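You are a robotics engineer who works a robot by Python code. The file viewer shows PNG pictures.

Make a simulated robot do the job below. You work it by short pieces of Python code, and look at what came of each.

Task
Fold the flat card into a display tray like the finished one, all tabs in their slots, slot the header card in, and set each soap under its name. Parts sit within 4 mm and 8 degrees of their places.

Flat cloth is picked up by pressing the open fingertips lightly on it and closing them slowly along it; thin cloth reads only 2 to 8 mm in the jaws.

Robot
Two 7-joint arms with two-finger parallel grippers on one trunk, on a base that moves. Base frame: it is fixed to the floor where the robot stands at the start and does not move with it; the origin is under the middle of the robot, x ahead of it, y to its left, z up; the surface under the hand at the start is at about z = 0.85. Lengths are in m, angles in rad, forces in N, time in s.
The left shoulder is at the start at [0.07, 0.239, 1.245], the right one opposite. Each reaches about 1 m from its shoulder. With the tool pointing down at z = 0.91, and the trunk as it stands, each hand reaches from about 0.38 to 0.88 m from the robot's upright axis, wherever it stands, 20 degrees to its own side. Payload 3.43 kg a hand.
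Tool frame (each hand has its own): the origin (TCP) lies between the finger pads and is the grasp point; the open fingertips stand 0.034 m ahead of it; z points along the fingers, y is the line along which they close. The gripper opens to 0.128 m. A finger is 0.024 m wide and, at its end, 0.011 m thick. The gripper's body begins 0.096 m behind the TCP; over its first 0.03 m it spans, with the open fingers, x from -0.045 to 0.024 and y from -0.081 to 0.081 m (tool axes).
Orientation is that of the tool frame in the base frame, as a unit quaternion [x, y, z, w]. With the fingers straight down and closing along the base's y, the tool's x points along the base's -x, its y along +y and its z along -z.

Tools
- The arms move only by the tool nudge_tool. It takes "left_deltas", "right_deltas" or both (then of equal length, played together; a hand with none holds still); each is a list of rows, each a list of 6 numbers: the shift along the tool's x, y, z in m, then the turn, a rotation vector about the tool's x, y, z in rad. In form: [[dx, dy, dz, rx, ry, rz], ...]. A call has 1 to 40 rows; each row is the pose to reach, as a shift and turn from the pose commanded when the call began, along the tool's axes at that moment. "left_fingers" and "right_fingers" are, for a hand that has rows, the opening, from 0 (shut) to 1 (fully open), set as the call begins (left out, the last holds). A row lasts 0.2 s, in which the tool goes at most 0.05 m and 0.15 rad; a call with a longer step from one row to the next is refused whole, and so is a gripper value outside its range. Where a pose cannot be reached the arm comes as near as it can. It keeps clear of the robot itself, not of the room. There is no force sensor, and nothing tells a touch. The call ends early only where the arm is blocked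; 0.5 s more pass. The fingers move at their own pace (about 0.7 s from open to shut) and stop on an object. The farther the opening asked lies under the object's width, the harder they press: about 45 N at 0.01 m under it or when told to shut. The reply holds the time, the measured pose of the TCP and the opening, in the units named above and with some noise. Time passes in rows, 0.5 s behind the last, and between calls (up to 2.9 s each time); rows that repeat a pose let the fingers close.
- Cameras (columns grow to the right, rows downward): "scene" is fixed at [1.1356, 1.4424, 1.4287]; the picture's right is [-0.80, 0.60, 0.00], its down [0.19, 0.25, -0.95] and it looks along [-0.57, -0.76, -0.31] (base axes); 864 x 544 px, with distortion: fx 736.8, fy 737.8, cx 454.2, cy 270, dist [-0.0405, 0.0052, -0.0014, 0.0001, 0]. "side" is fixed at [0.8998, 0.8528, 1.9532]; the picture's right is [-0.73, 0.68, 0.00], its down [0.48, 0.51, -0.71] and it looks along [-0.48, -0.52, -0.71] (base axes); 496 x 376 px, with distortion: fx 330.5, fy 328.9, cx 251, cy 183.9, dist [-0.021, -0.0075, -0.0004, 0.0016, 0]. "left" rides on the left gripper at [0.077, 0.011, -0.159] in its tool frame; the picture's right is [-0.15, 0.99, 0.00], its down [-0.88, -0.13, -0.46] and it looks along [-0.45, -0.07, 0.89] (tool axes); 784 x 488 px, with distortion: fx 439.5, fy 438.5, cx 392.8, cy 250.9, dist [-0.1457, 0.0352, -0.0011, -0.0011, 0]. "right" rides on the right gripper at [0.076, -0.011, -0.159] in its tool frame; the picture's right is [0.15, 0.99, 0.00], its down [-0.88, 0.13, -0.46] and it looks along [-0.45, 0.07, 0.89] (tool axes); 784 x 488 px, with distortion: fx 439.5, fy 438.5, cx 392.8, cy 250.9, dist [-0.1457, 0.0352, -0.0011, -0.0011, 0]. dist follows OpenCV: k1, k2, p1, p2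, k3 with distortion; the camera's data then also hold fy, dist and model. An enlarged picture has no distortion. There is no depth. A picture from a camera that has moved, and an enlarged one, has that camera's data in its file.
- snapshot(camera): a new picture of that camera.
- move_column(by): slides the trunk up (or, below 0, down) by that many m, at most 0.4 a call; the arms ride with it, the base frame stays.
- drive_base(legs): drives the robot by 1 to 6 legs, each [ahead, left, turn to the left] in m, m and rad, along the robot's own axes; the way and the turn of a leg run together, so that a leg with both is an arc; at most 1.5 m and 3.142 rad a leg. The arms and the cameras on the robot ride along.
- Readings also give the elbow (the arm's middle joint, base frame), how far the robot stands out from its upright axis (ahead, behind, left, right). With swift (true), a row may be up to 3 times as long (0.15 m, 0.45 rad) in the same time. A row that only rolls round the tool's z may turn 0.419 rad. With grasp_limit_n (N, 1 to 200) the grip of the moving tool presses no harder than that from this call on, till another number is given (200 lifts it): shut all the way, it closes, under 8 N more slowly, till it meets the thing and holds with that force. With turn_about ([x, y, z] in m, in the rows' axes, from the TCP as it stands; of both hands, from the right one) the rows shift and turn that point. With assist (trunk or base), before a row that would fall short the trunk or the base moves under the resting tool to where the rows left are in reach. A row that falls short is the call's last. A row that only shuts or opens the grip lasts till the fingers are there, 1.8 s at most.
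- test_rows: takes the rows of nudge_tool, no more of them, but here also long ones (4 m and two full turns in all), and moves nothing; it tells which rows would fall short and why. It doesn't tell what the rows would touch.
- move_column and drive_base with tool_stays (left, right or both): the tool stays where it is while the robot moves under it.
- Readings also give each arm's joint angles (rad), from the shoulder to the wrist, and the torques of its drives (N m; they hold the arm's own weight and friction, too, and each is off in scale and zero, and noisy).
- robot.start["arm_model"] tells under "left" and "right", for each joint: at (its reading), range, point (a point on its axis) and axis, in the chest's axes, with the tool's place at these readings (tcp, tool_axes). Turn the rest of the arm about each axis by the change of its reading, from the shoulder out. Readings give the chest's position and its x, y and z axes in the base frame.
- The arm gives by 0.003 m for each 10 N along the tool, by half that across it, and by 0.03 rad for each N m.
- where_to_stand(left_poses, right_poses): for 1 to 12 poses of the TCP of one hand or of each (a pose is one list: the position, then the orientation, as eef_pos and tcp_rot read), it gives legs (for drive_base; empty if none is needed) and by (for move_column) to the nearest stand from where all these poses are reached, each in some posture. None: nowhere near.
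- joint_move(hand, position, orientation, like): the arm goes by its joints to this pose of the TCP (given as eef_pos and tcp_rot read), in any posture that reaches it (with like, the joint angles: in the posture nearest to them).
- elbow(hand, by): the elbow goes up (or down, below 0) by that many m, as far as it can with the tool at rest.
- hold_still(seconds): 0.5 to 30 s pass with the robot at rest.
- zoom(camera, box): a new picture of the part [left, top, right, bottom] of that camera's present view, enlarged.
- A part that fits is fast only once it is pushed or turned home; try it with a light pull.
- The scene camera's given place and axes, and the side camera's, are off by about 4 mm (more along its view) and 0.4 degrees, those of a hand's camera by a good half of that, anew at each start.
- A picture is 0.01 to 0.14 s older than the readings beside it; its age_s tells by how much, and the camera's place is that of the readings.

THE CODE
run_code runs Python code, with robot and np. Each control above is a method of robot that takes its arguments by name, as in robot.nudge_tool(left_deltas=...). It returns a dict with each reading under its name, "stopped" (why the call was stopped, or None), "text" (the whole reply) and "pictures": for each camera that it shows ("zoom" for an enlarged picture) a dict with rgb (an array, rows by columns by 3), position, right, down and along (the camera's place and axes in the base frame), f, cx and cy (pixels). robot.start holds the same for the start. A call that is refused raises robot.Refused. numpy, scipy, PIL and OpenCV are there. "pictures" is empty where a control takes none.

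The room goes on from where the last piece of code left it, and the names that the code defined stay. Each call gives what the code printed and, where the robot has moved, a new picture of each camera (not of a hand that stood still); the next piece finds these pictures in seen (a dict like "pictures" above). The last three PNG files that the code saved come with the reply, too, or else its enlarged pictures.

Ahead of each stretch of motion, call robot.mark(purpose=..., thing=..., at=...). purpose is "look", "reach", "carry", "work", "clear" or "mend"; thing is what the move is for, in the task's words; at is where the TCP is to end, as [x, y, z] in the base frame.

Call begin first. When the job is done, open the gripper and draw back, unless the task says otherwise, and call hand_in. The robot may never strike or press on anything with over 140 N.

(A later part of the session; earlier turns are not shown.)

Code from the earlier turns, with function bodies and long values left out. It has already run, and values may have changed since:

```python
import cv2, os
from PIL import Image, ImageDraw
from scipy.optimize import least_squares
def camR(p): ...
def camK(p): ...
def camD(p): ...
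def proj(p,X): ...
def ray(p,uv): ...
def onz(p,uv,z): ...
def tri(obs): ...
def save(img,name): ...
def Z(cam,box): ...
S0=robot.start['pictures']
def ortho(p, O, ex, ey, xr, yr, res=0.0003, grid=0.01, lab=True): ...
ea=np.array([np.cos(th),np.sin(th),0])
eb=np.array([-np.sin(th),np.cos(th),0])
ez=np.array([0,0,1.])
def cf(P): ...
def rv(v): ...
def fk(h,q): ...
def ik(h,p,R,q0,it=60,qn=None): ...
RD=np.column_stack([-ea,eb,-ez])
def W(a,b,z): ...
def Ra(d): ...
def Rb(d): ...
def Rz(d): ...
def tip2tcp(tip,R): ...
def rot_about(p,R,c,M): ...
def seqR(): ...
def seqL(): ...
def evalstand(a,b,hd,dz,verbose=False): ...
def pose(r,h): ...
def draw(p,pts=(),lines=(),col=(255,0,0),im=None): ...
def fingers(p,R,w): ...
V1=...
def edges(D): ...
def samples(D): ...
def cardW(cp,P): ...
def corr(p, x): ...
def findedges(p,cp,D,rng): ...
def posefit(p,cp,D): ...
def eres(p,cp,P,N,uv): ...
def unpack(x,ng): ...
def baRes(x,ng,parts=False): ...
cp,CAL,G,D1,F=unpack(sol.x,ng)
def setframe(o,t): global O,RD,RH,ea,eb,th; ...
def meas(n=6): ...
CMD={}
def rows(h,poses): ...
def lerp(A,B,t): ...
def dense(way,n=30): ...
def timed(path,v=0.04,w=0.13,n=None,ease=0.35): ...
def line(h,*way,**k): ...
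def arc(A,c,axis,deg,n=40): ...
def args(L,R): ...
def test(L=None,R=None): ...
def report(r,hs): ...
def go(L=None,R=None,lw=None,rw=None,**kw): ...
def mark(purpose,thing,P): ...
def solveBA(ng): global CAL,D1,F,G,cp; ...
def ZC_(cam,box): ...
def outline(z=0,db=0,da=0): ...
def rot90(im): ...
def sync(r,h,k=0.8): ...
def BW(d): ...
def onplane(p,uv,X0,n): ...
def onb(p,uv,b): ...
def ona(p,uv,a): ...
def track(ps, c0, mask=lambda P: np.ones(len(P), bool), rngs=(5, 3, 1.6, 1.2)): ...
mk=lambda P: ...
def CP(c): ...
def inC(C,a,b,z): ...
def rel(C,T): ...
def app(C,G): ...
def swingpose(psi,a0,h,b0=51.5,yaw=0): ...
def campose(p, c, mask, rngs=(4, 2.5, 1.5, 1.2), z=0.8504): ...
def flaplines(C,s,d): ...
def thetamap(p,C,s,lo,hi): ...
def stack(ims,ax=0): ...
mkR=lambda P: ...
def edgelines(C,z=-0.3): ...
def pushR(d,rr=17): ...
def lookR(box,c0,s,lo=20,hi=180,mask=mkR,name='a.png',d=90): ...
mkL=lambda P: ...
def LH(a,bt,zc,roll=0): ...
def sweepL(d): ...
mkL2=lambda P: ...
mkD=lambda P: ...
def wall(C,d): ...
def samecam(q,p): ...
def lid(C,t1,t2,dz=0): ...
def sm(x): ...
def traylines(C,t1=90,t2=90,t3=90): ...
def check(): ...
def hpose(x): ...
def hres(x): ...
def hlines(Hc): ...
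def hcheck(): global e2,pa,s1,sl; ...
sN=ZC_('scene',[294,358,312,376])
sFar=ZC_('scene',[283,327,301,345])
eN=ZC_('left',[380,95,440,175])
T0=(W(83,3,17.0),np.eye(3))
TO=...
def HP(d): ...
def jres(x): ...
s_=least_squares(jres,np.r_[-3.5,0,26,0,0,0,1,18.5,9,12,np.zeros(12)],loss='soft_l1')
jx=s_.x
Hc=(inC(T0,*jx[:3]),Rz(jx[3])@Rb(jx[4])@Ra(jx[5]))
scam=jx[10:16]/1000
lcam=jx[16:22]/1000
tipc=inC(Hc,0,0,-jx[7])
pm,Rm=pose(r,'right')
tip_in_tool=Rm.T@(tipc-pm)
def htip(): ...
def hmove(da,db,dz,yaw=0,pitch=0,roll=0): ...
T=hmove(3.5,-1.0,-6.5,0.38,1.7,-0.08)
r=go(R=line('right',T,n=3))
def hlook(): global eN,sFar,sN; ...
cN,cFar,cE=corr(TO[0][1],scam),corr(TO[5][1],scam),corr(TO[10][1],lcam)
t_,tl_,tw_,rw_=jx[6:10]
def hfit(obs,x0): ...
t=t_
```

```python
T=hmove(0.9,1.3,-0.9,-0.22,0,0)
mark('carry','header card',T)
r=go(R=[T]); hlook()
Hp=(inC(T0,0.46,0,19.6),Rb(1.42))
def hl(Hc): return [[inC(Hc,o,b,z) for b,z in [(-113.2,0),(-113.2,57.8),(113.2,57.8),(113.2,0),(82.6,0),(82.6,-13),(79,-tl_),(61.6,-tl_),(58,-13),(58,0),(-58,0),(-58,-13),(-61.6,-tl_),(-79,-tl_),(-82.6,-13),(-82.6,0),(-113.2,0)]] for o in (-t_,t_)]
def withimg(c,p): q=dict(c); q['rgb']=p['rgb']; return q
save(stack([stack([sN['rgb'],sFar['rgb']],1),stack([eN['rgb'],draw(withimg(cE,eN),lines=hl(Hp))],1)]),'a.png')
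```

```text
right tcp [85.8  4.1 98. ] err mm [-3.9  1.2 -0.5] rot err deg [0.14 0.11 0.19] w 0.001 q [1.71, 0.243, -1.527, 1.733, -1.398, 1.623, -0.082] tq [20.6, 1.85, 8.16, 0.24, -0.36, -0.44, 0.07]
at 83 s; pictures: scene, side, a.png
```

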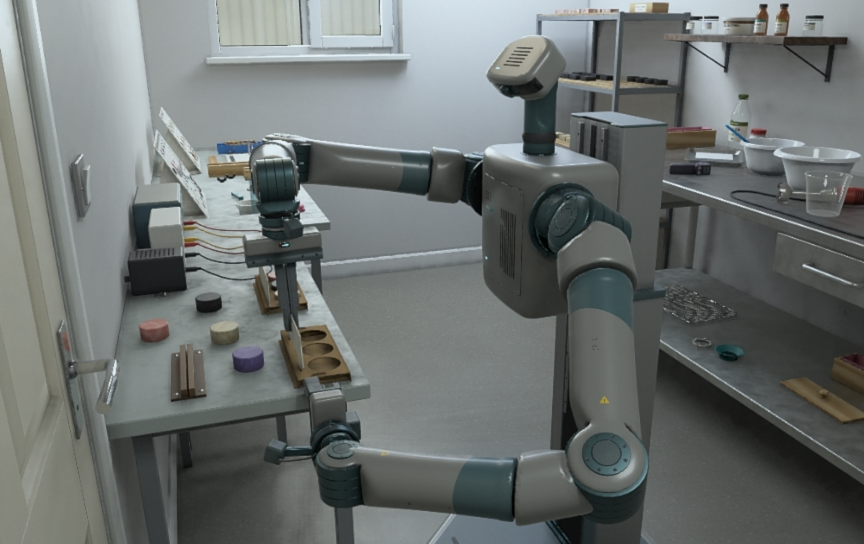

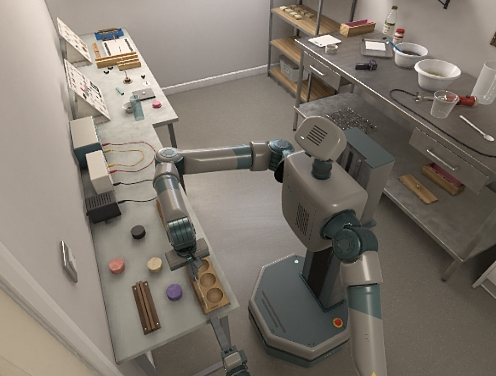

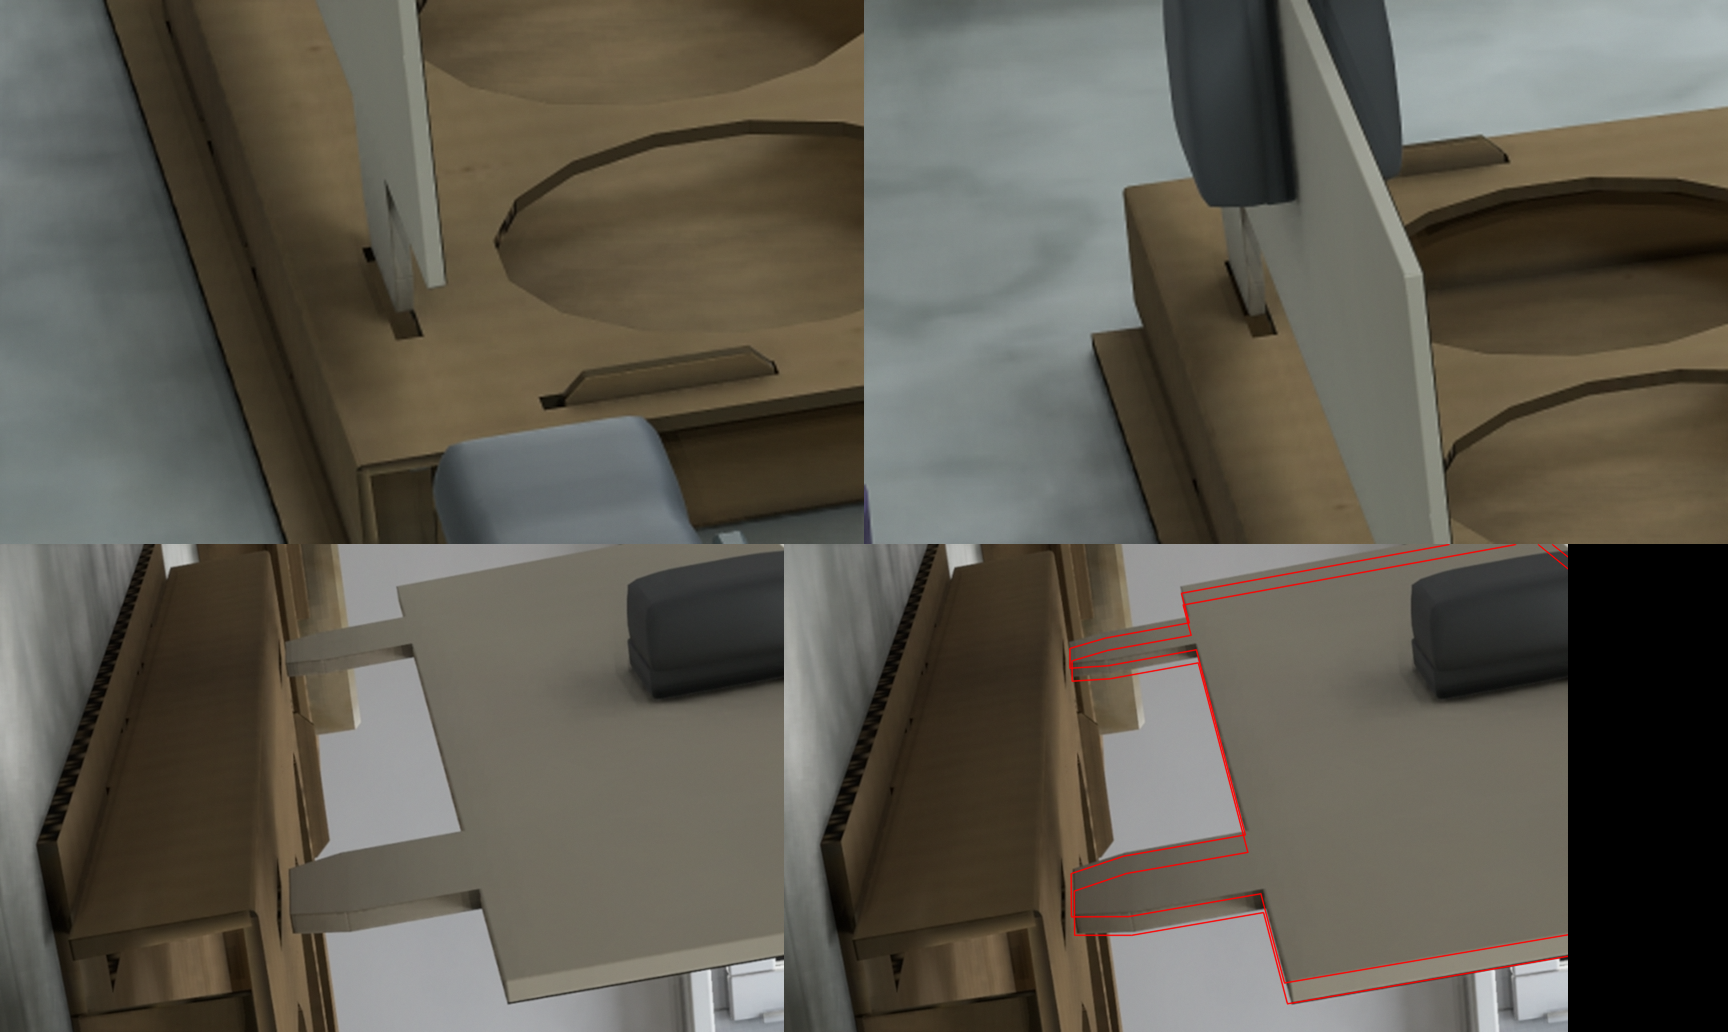

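```python
T=hmove(-0.15,0.2,-6,0.05,0,0)
mark('work','header card',T)
r=go(R=line('right',T,n=3)); hlook()
```

```text
right tcp [86.4  2.6 94.2] err mm [-3.2 -0.5  1.7] rot err deg [0.08 0.02 0.14] w 0.001 q [1.703, 0.243, -1.532, 1.733, -1.405, 1.62, -0.084] tq [21.4, 1.86, 8.76, -0.47, -0.35, -0.33, 0.08]
at 84 s; pictures: scene, right, side, a.png
```

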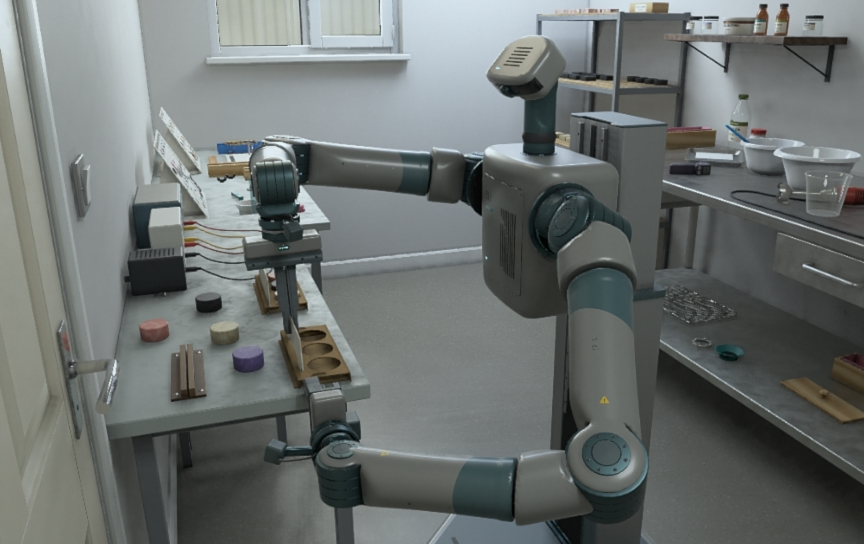

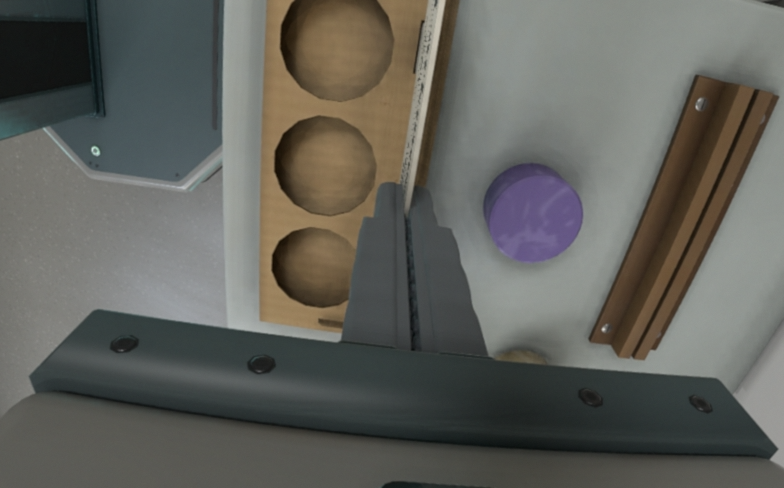

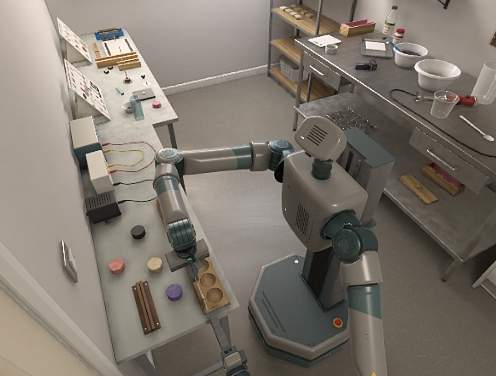

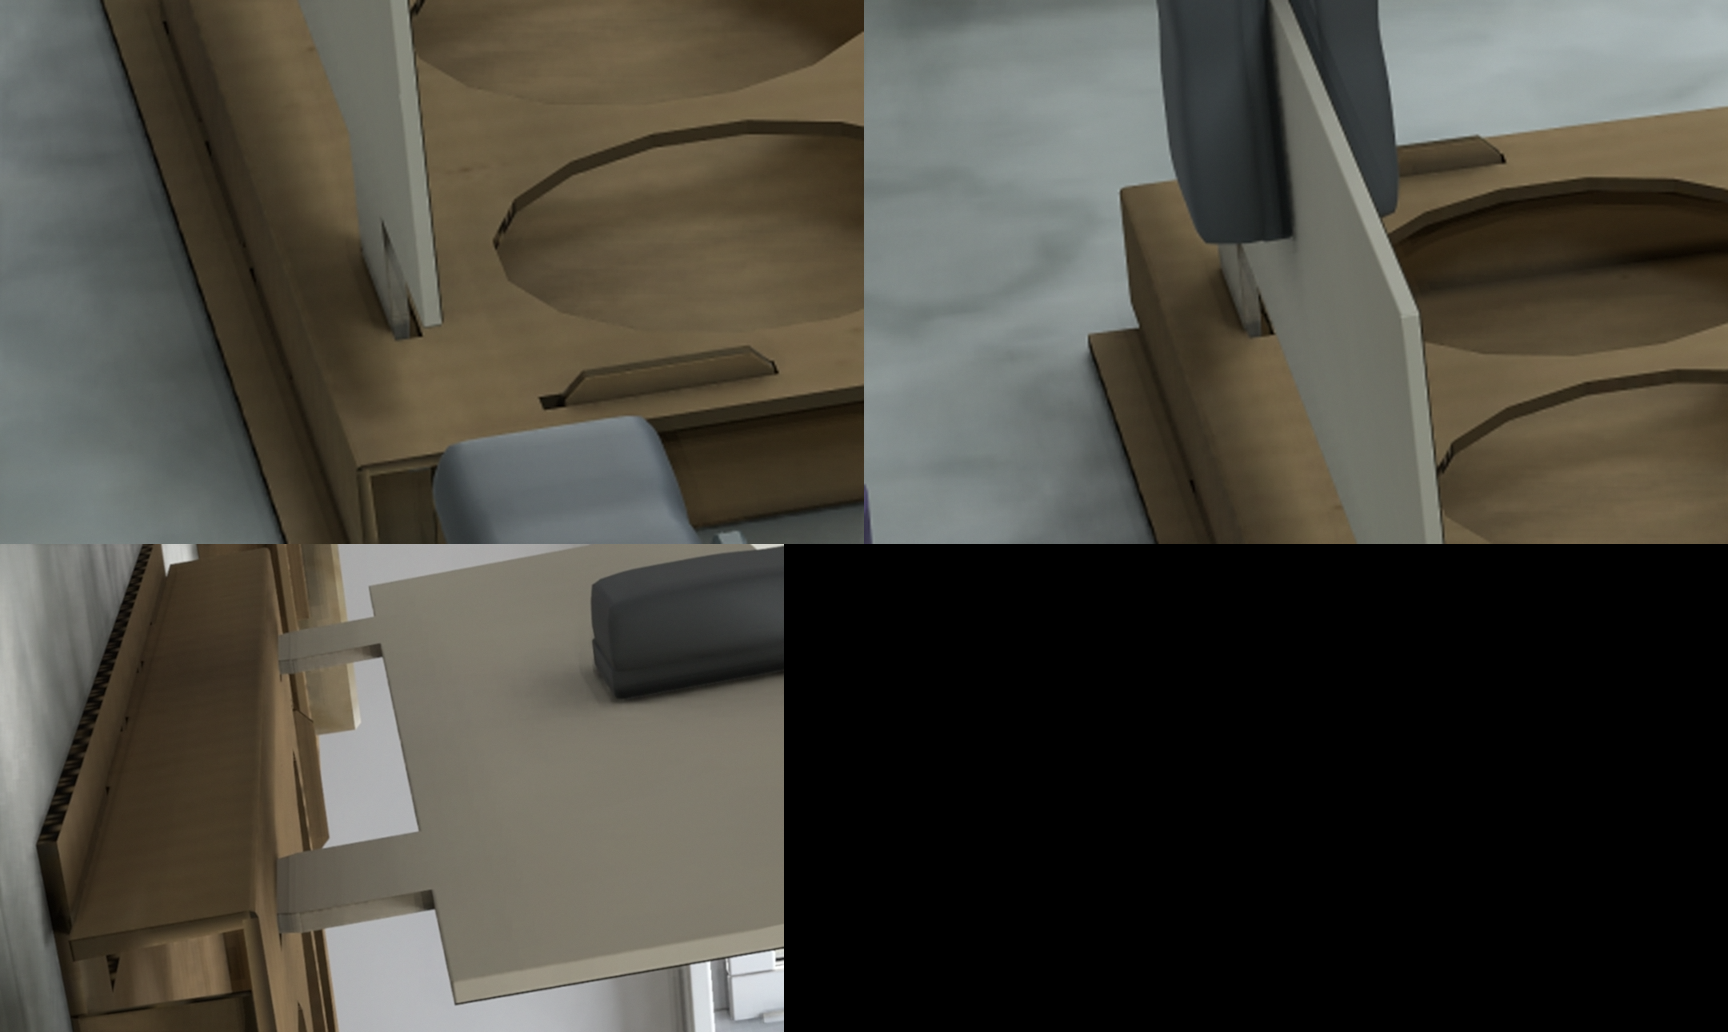

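```python
T=hmove(-0.9,0,-16,0,0,0)
mark('work','header card',T)
r=go(R=line('right',T,n=5)); hlook()
```

```text
right tcp [85.3  2.3 77.9] err mm [-3.4 -0.8  1.4] rot err deg [-0.02  0.09  0.14] w 0.001 q [1.682, 0.243, -1.545, 1.744, -1.428, 1.604, -0.077] tq [20.6, 1.19, 8.4, 0.25, -0.08, -0.37, 0.25]
at 85 s; pictures: scene, right, side, a.png
```

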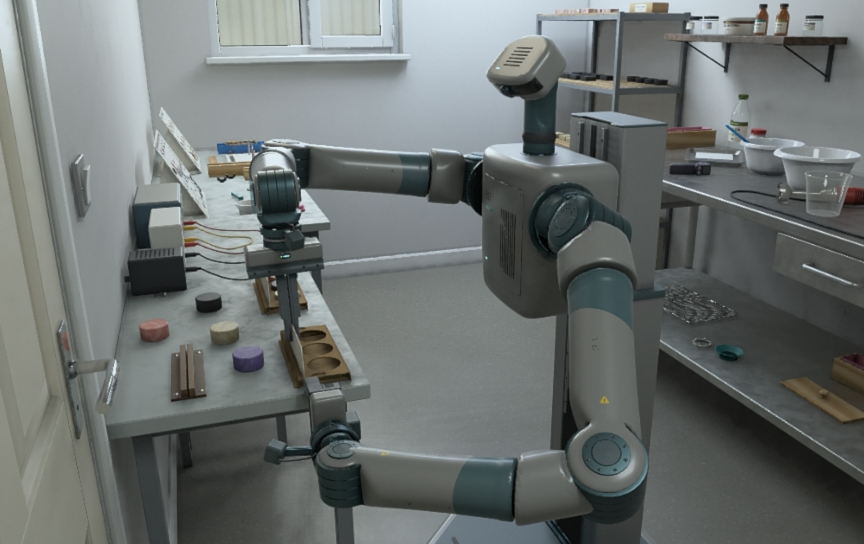

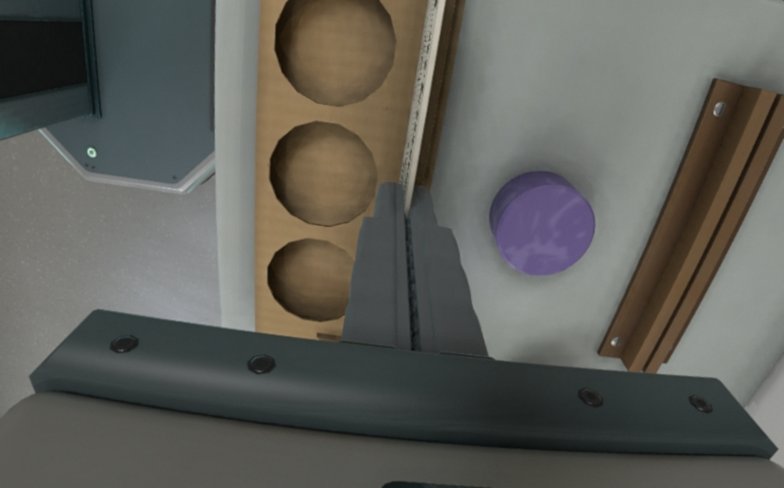

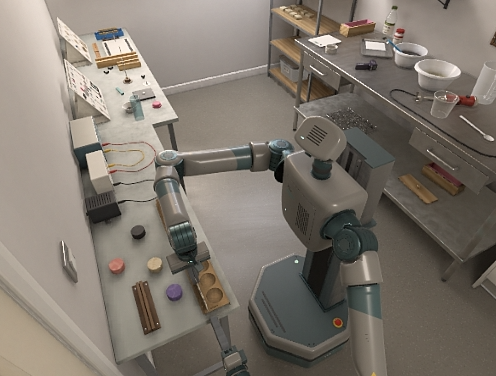

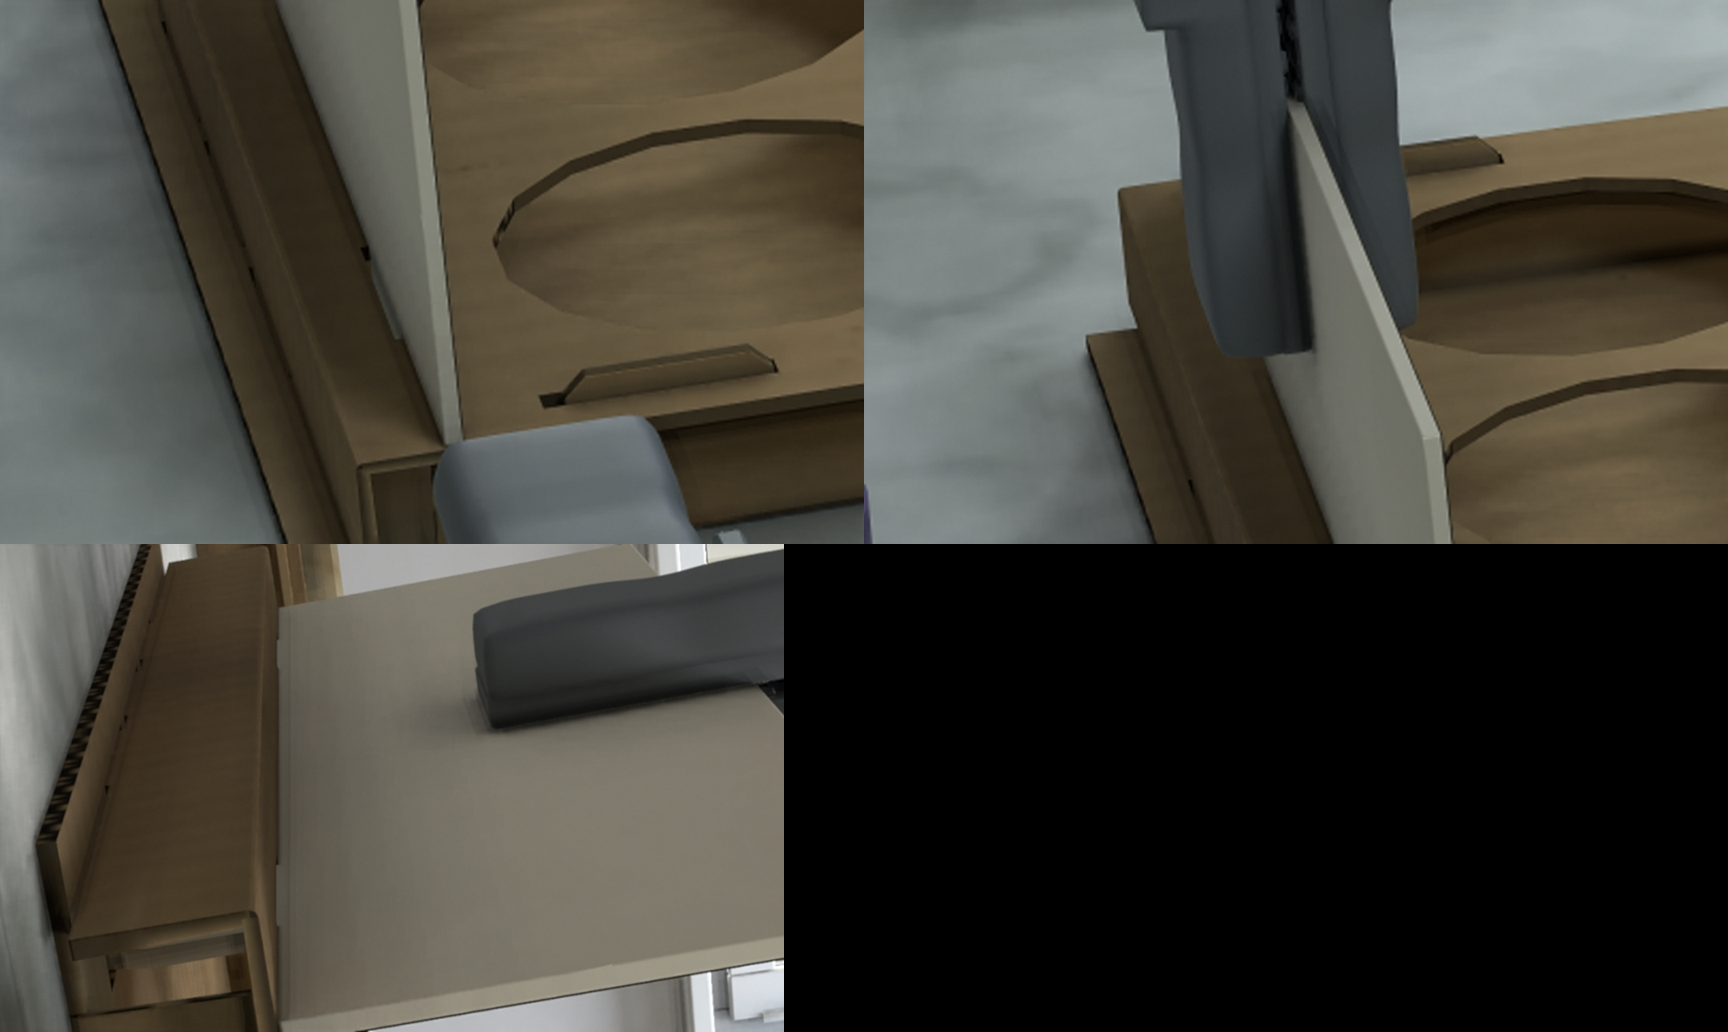

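```python
Hhome=CMD['right']
Pp=hmove(0,0,-4.0); Pu=hmove(0,0,3.0)
mark('work','header card',Pp)
r=go(R=[lerp(Hhome,Pp,0.6),Pp]); hlook(); im1=np.array(Image.open('a.png'))
r=go(R=[Hhome,Pu]); hlook(); im2=np.array(Image.open('a.png'))
save(stack([stack([im1[:544,:864],im1[544:,:784]],1),stack([im2[:544,:864],im2[544:,:784]],1)]),'a.png')
```

```text
right tcp [85.2  2.4 77.7] err mm [-3.5 -0.7  5.2] rot err deg [ 0.01 -0.07  0.14] w 0.001 q [1.682, 0.243, -1.546, 1.744, -1.431, 1.604, -0.077] tq [16.23, 0.85, 5.2, 1.17, -0.17, -0.88, 0.31]
right tcp [83.3  4.5 77.9] err mm [-5.4  1.4 -1.6] rot err deg [0.15 0.11 0.23] w 0.001 q [1.682, 0.243, -1.543, 1.744, -1.428, 1.606, -0.075] tq [22.37, 2.07, 9.0, 0.91, -0.13, -0.27, 0.16]
at 86 s; pictures: scene, side, a.png
```

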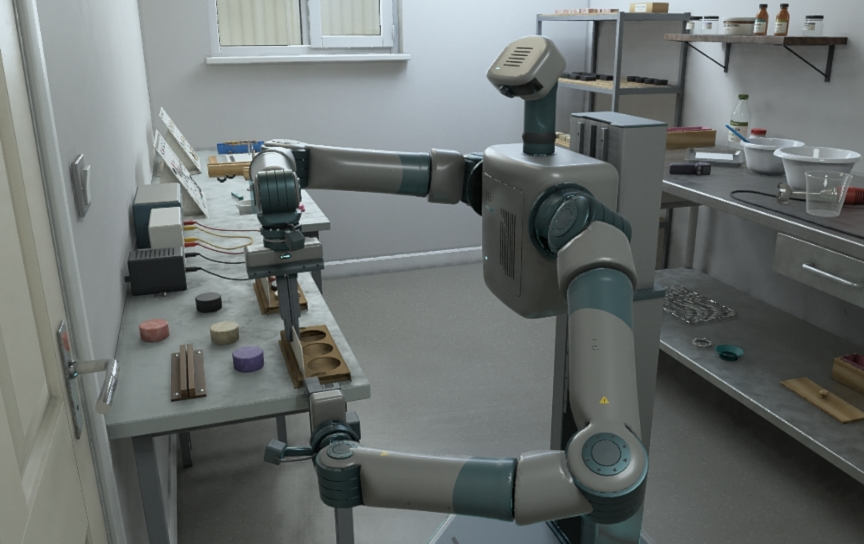

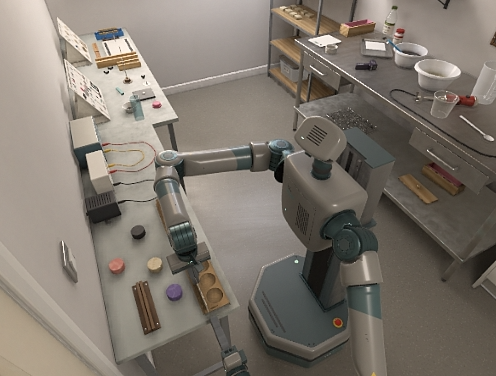

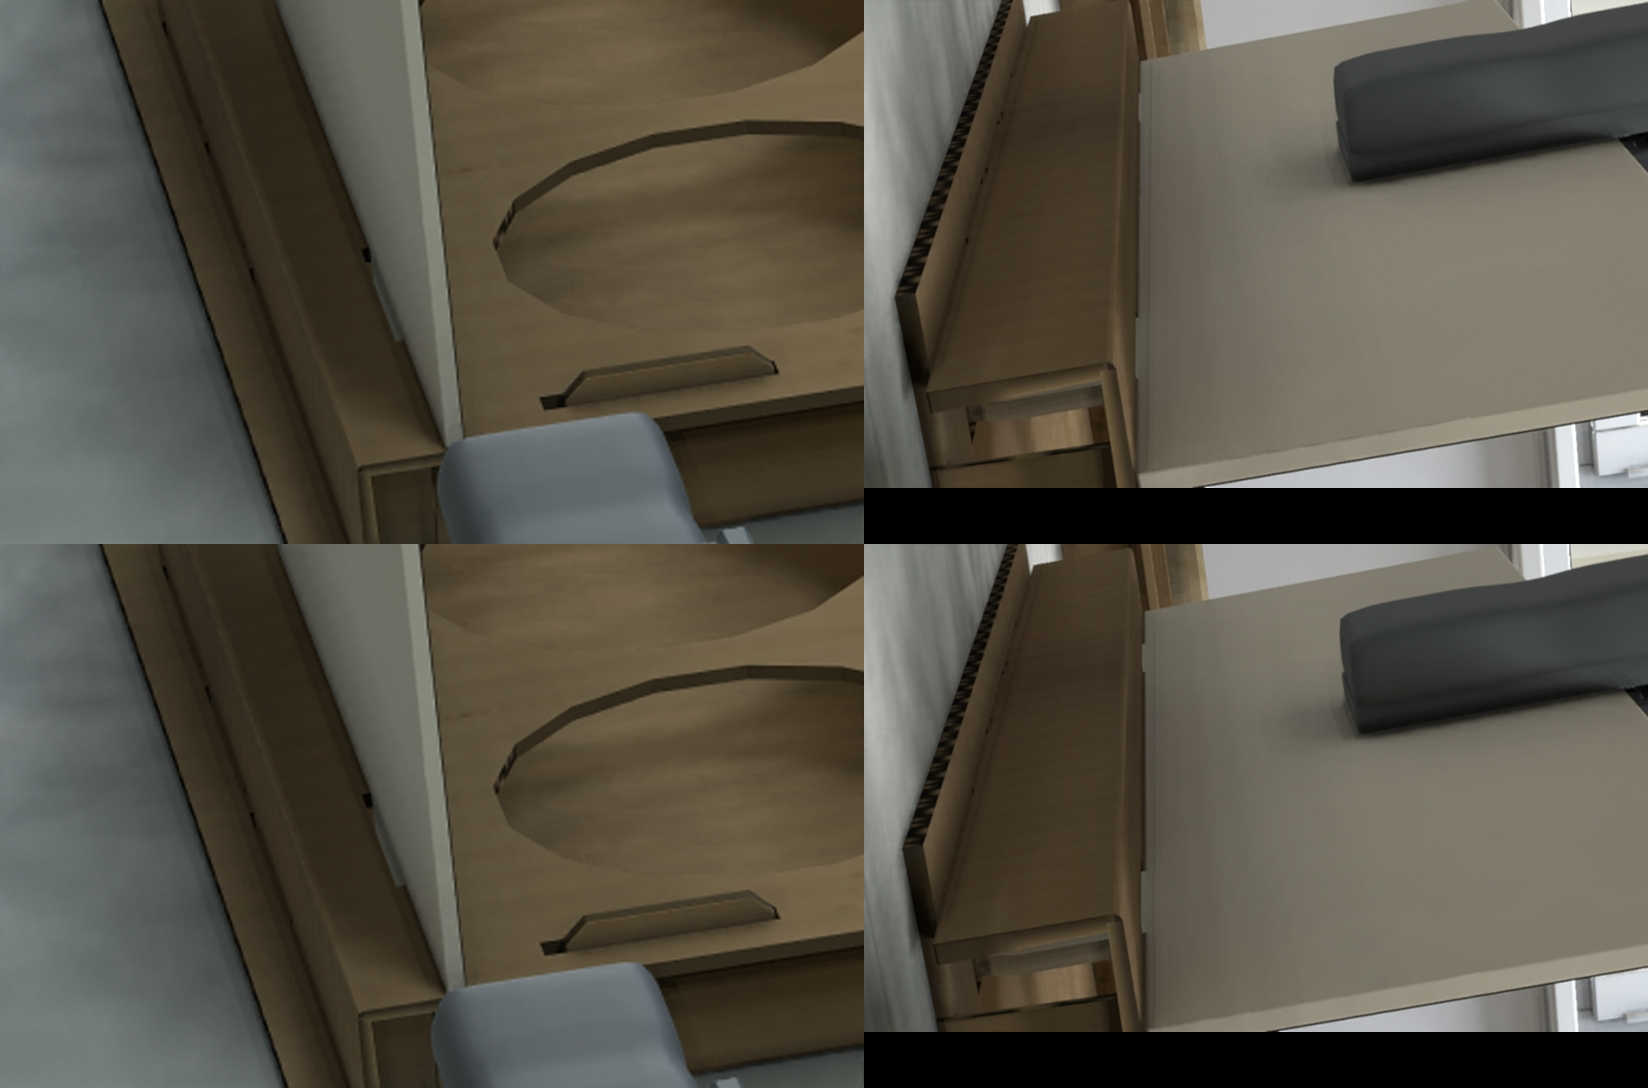

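```python
Pu2=hmove(0,0,3.2)
mark('work','header card',Pu2)
r=go(R=[Pu2]); hlook()
```

```text
right tcp [84.6  3.7 82.7] err mm [-4.1  0.5 -0. ] rot err deg [ 0.17 -0.05  0.14] w 0.001 q [1.688, 0.243, -1.539, 1.742, -1.422, 1.609, -0.077] tq [21.61, 1.45, 9.53, 0.46, -0.13, -0.17, 0.32]
at 87 s; pictures: scene, right, side, a.png
```

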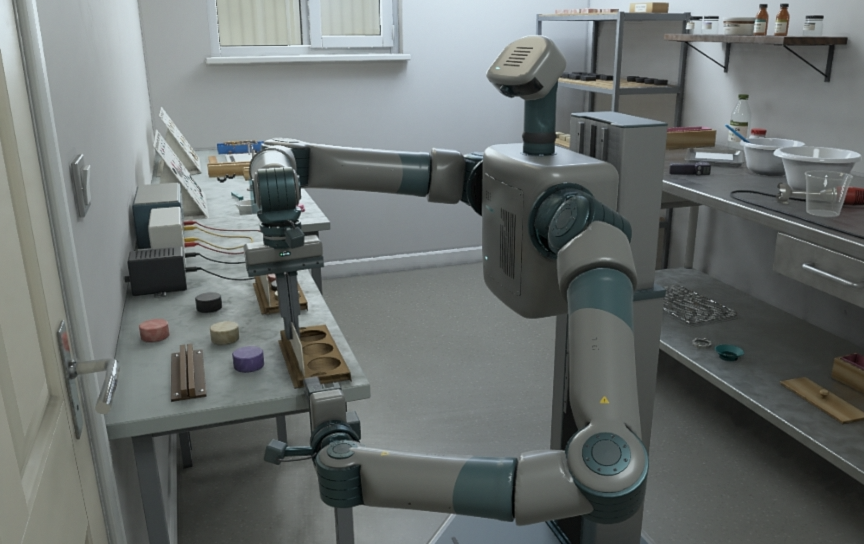

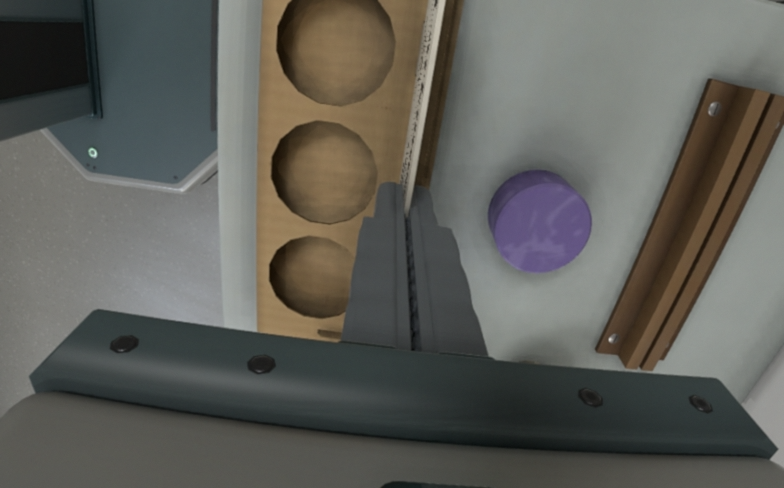

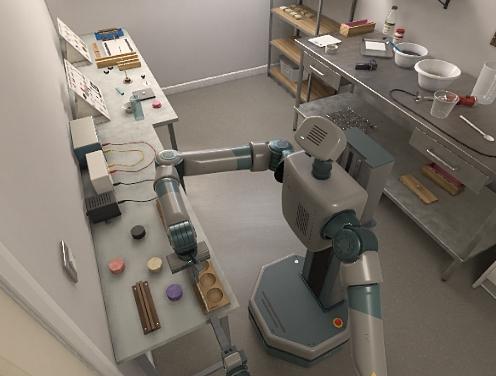

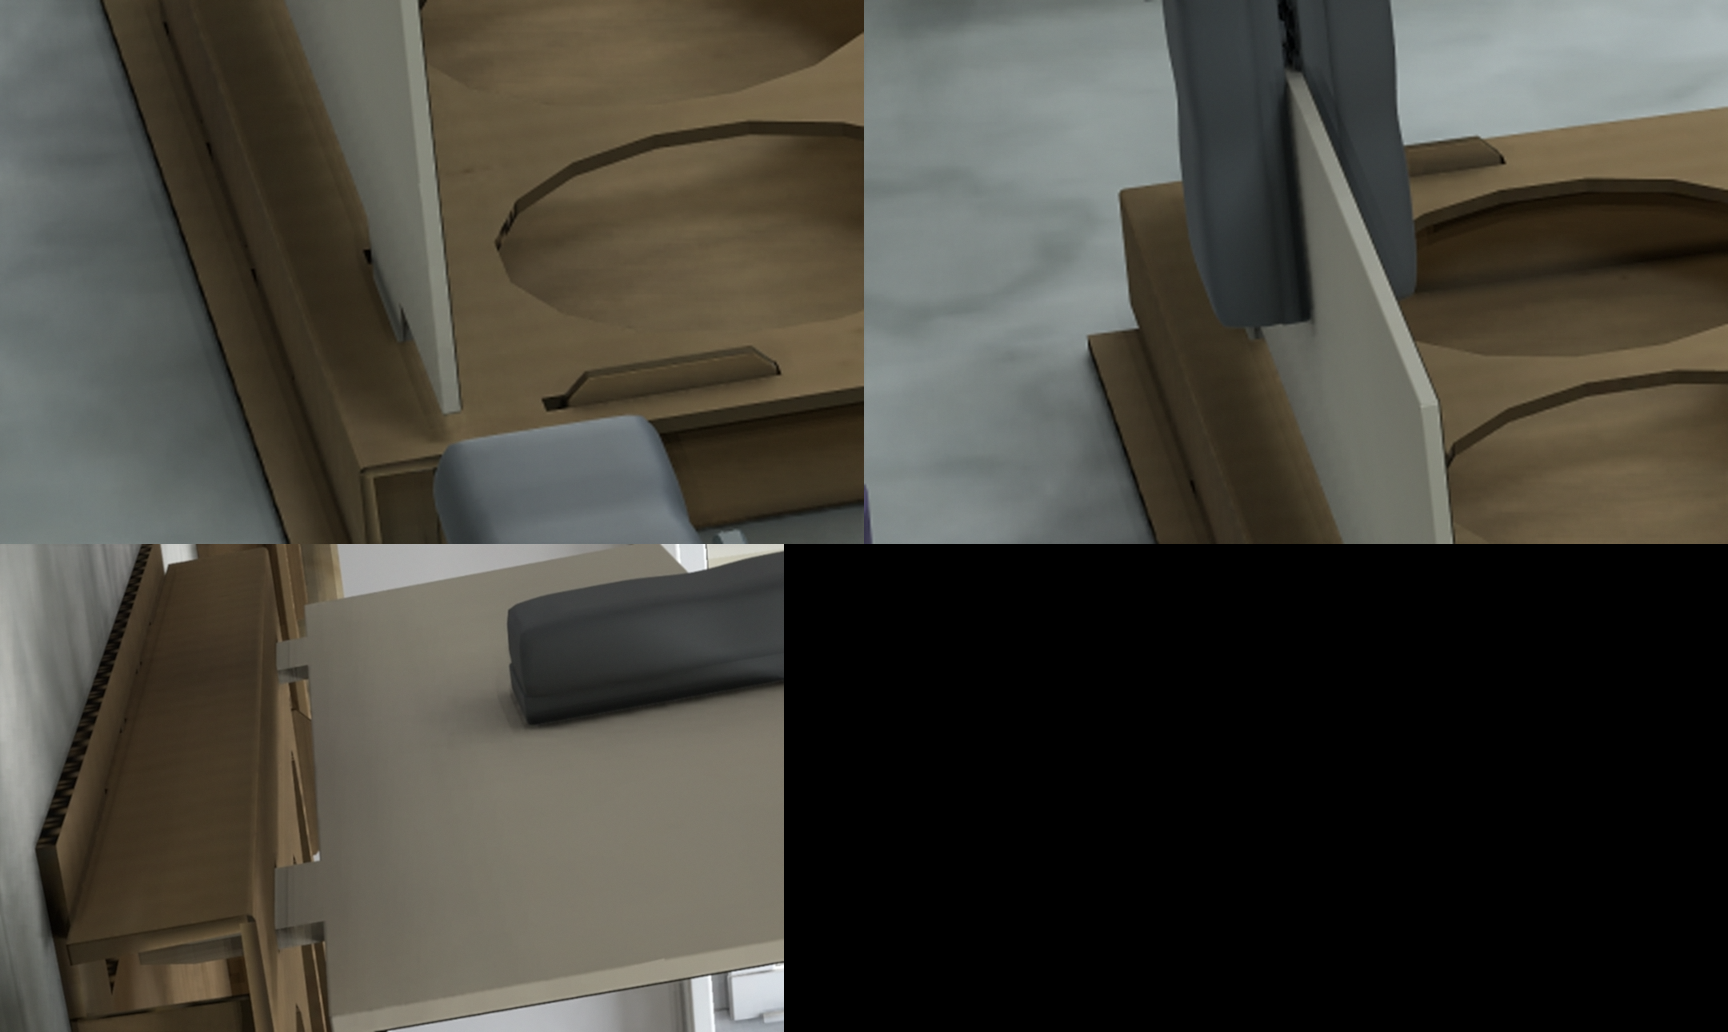

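```python
A_=hmove(0.55,0,-2,0,-2.1,0); B_=(A_[0]-ez*0.0095,A_[1]); C_=(A_[0]-ez*0.005,A_[1])
mark('work','header card',B_)
r=go(R=[A_,lerp(A_,B_,0.35),lerp(A_,B_,0.7),B_]); hlook()
```

```text
right tcp [82.   3.7 78.2] err mm [-4.4  0.6  6.9] rot err deg [0.23 0.01 0.14] w 0.001 q [1.688, 0.246, -1.55, 1.777, -1.459, 1.593, -0.047] tq [17.17, -0.07, 4.01, 0.94, -0.82, -0.62, 0.3]
at 88 s; pictures: scene, right, side, a.png
```

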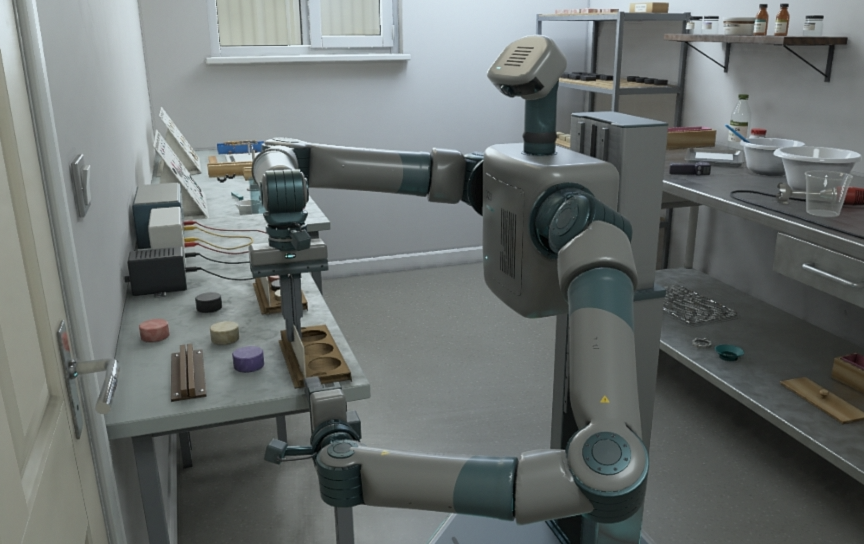

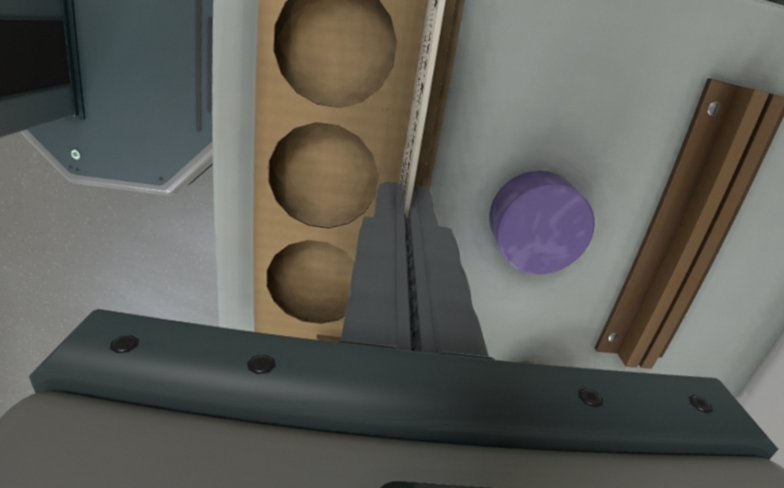

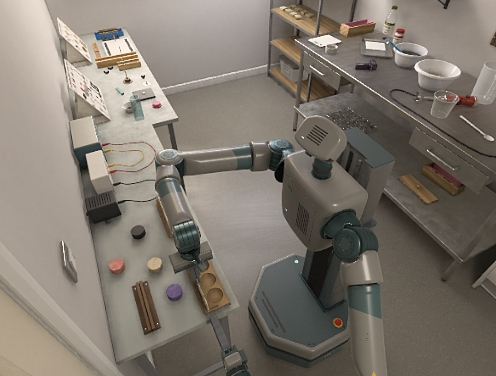

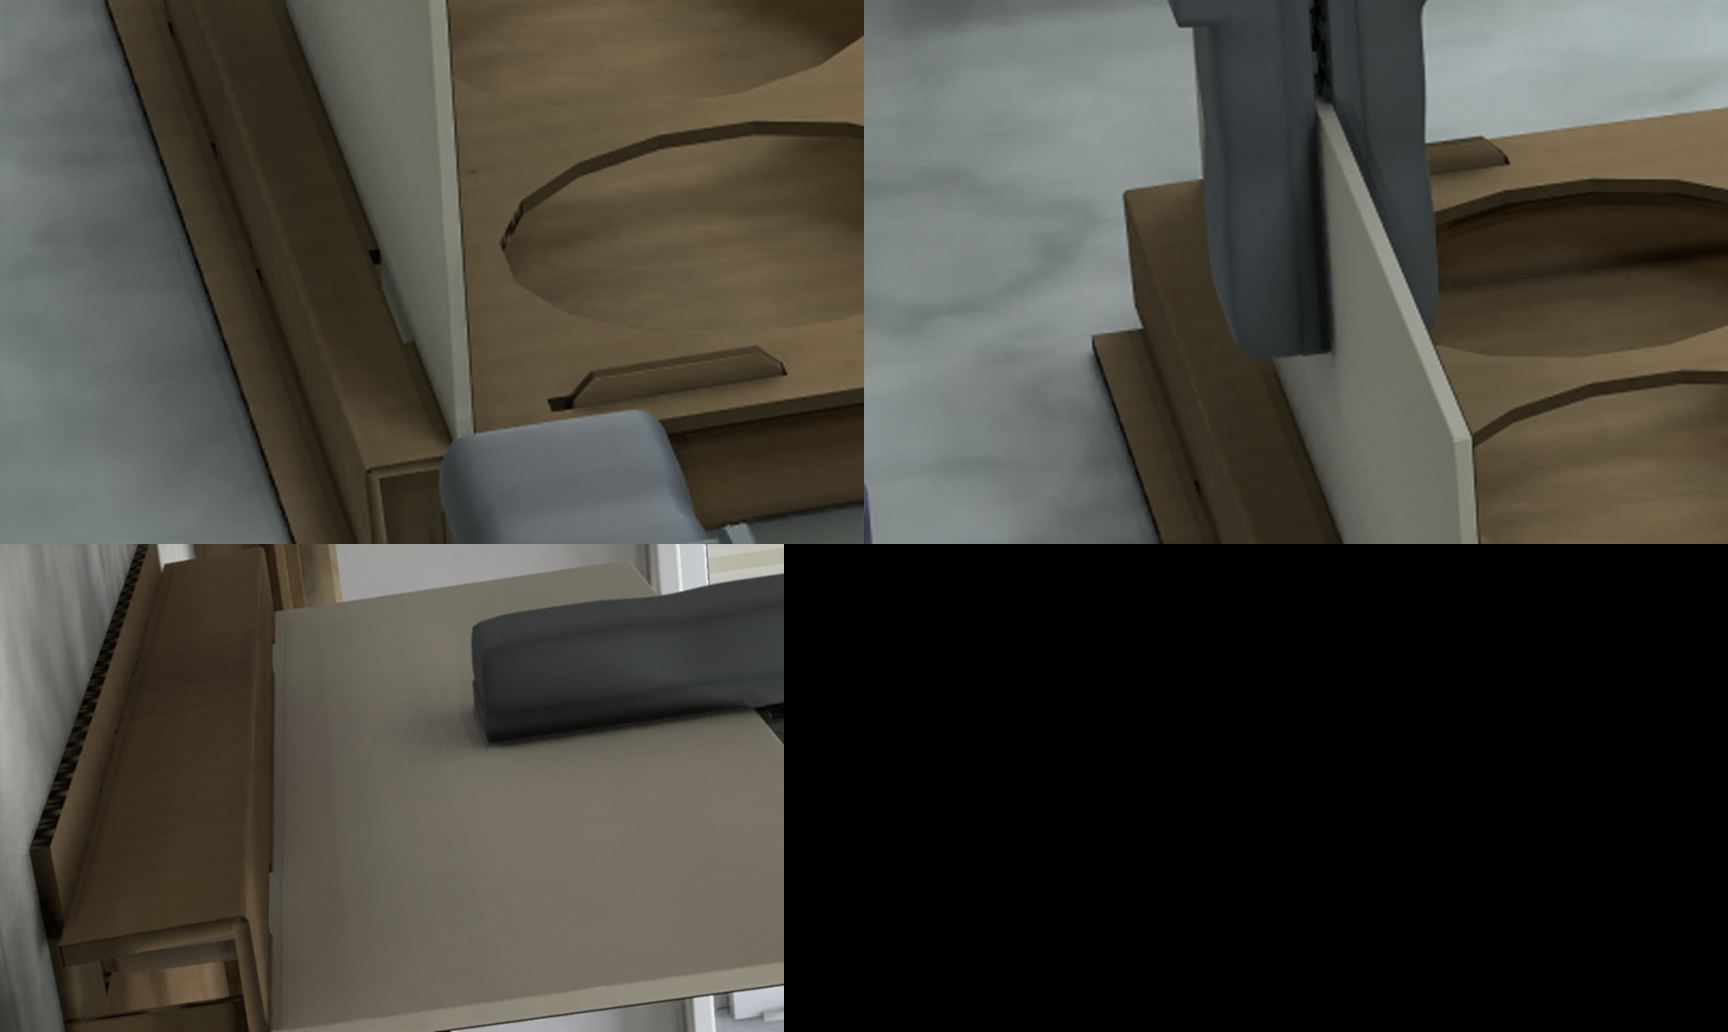

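```python
rs1=corr(corr(V1['soaps'],CAL['right']),G[2]); rs0=corr(corr(S0['right'],CAL['right']),G[1]); sS=ZC_('scene',[130,285,275,380])
def soapviews(p,cen,z=29.0): return ortho(p,W(0,0,z),-eb,ea,((-cen[1]-45)/1000,(-cen[1]+45)/1000),((cen[0]-45)/1000,(cen[0]+45)/1000),res=0.00022)
SO=dict(oat=(197,-148),clay=(326,-205),charcoal=(217,-335))
save(stack([stack([soapviews(sS,v) for v in SO.values()],1),stack([soapviews(rs1,SO['oat']),soapviews(rs1,SO['clay']),soapviews(rs0,SO['charcoal'])],1)]),'a.png'); save(sS['rgb'],'b.png')
```

```text
at 88 s; pictures: a.png, b.png
```

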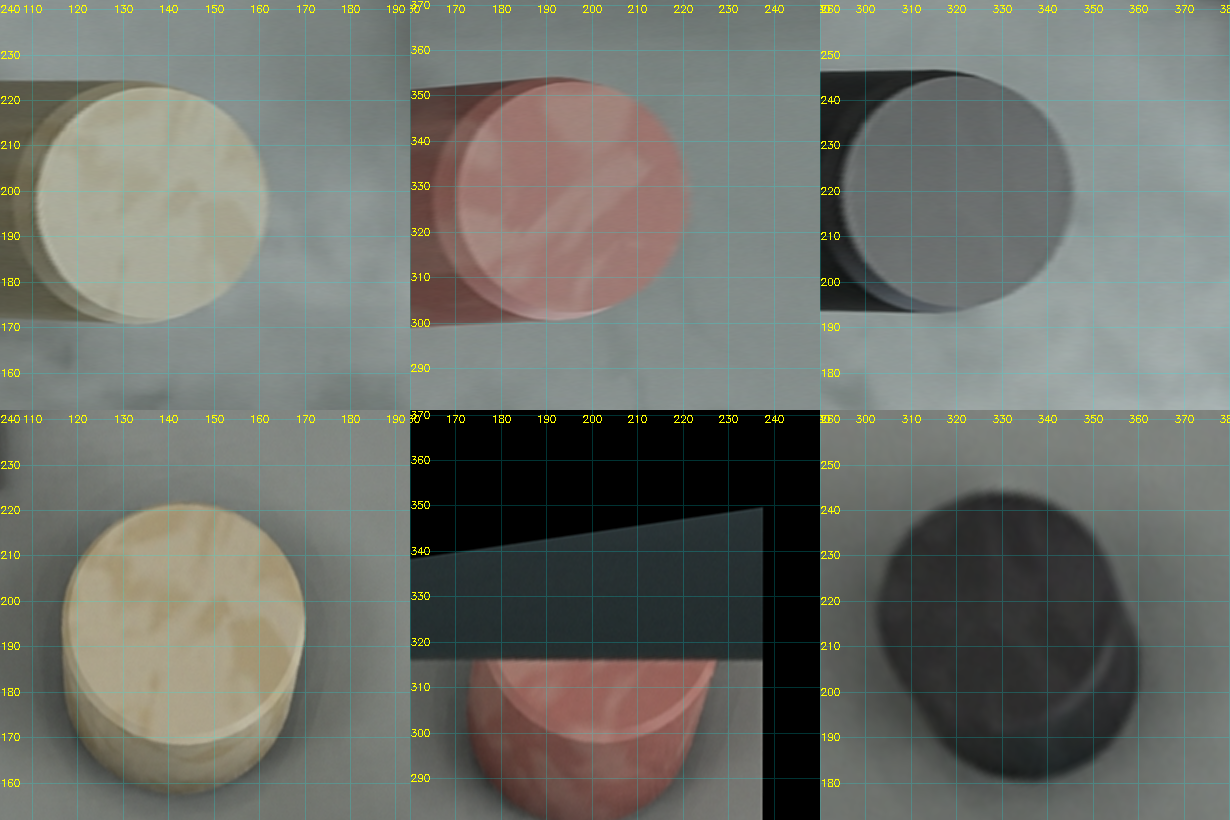

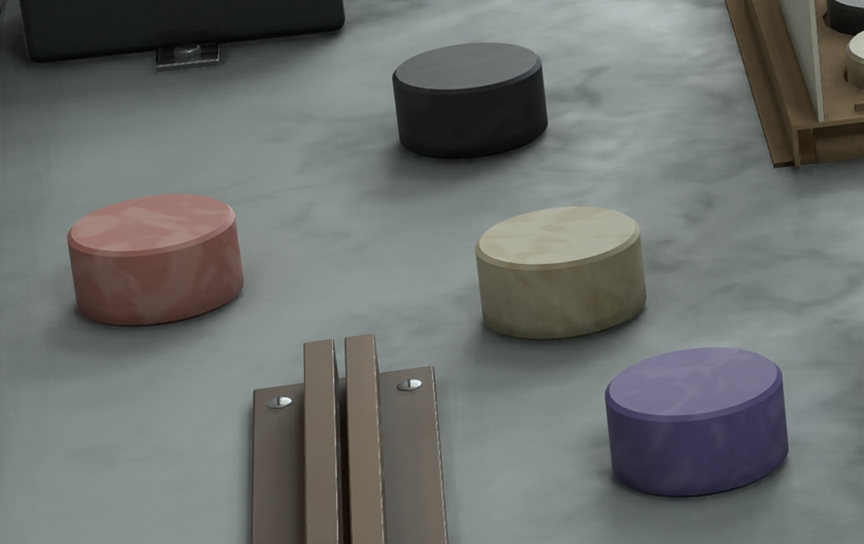

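```python
SO=dict(oat=(196,-143.3),clay=(325.5,-201.8),charcoal=(218.7,-329.6))
CMD['right']=(CMD['right'][0]-ea*0.0035+eb*0.0007,CMD['right'][1])   # steady offset seen in the last moves
p0,R0=CMD['right']
HC=(W(*SO['charcoal'],80),RD)
Rr=[(p0+ez*0.005,R0),(p0+ez*0.022,R0)]
Rr+=timed(dense([Rr[-1],(W(84,2,122),Rz(-86)@RD),(W(110,-50,130),Rz(-70)@RD),(W(195,-260,112),Rz(-16)@RD),(W(216,-322,95),Rz(-3)@RD),HC]))
test(None,Rr)
mark('reach','charcoal soap',HC)
r=go(R=Rr,rw=76)
def soaplook(cen,z=26.8):
    p=ZC_('right',[270,60,540,330]); im=soapviews(p,cen,z); im=np.ascontiguousarray(im)
    cv2.circle(im,(204,204),int(25.3/0.22),(255,0,0),1,cv2.LINE_AA); return cv2.resize(im,None,fx=1.3,fy=1.3)
s1=ZC_('scene',[265,295,365,395])
save(stack([soaplook(SO['charcoal']),s1['rgb']],1),'a.png')
```

```text
every row is in reach
right tcp [ 219.7 -330.5   79.4] err mm [ 1.  -0.9 -0.6] rot err deg [ 0.44  0.18 -0.16] w 0.0765 q [1.6, 0.754, -1.452, 1.485, -1.559, 1.705, -2.409] tq [21.78, 0.15, 7.81, 1.42, -0.12, -0.29, 0.2]
at 92 s; pictures: scene, right, side, a.png
```

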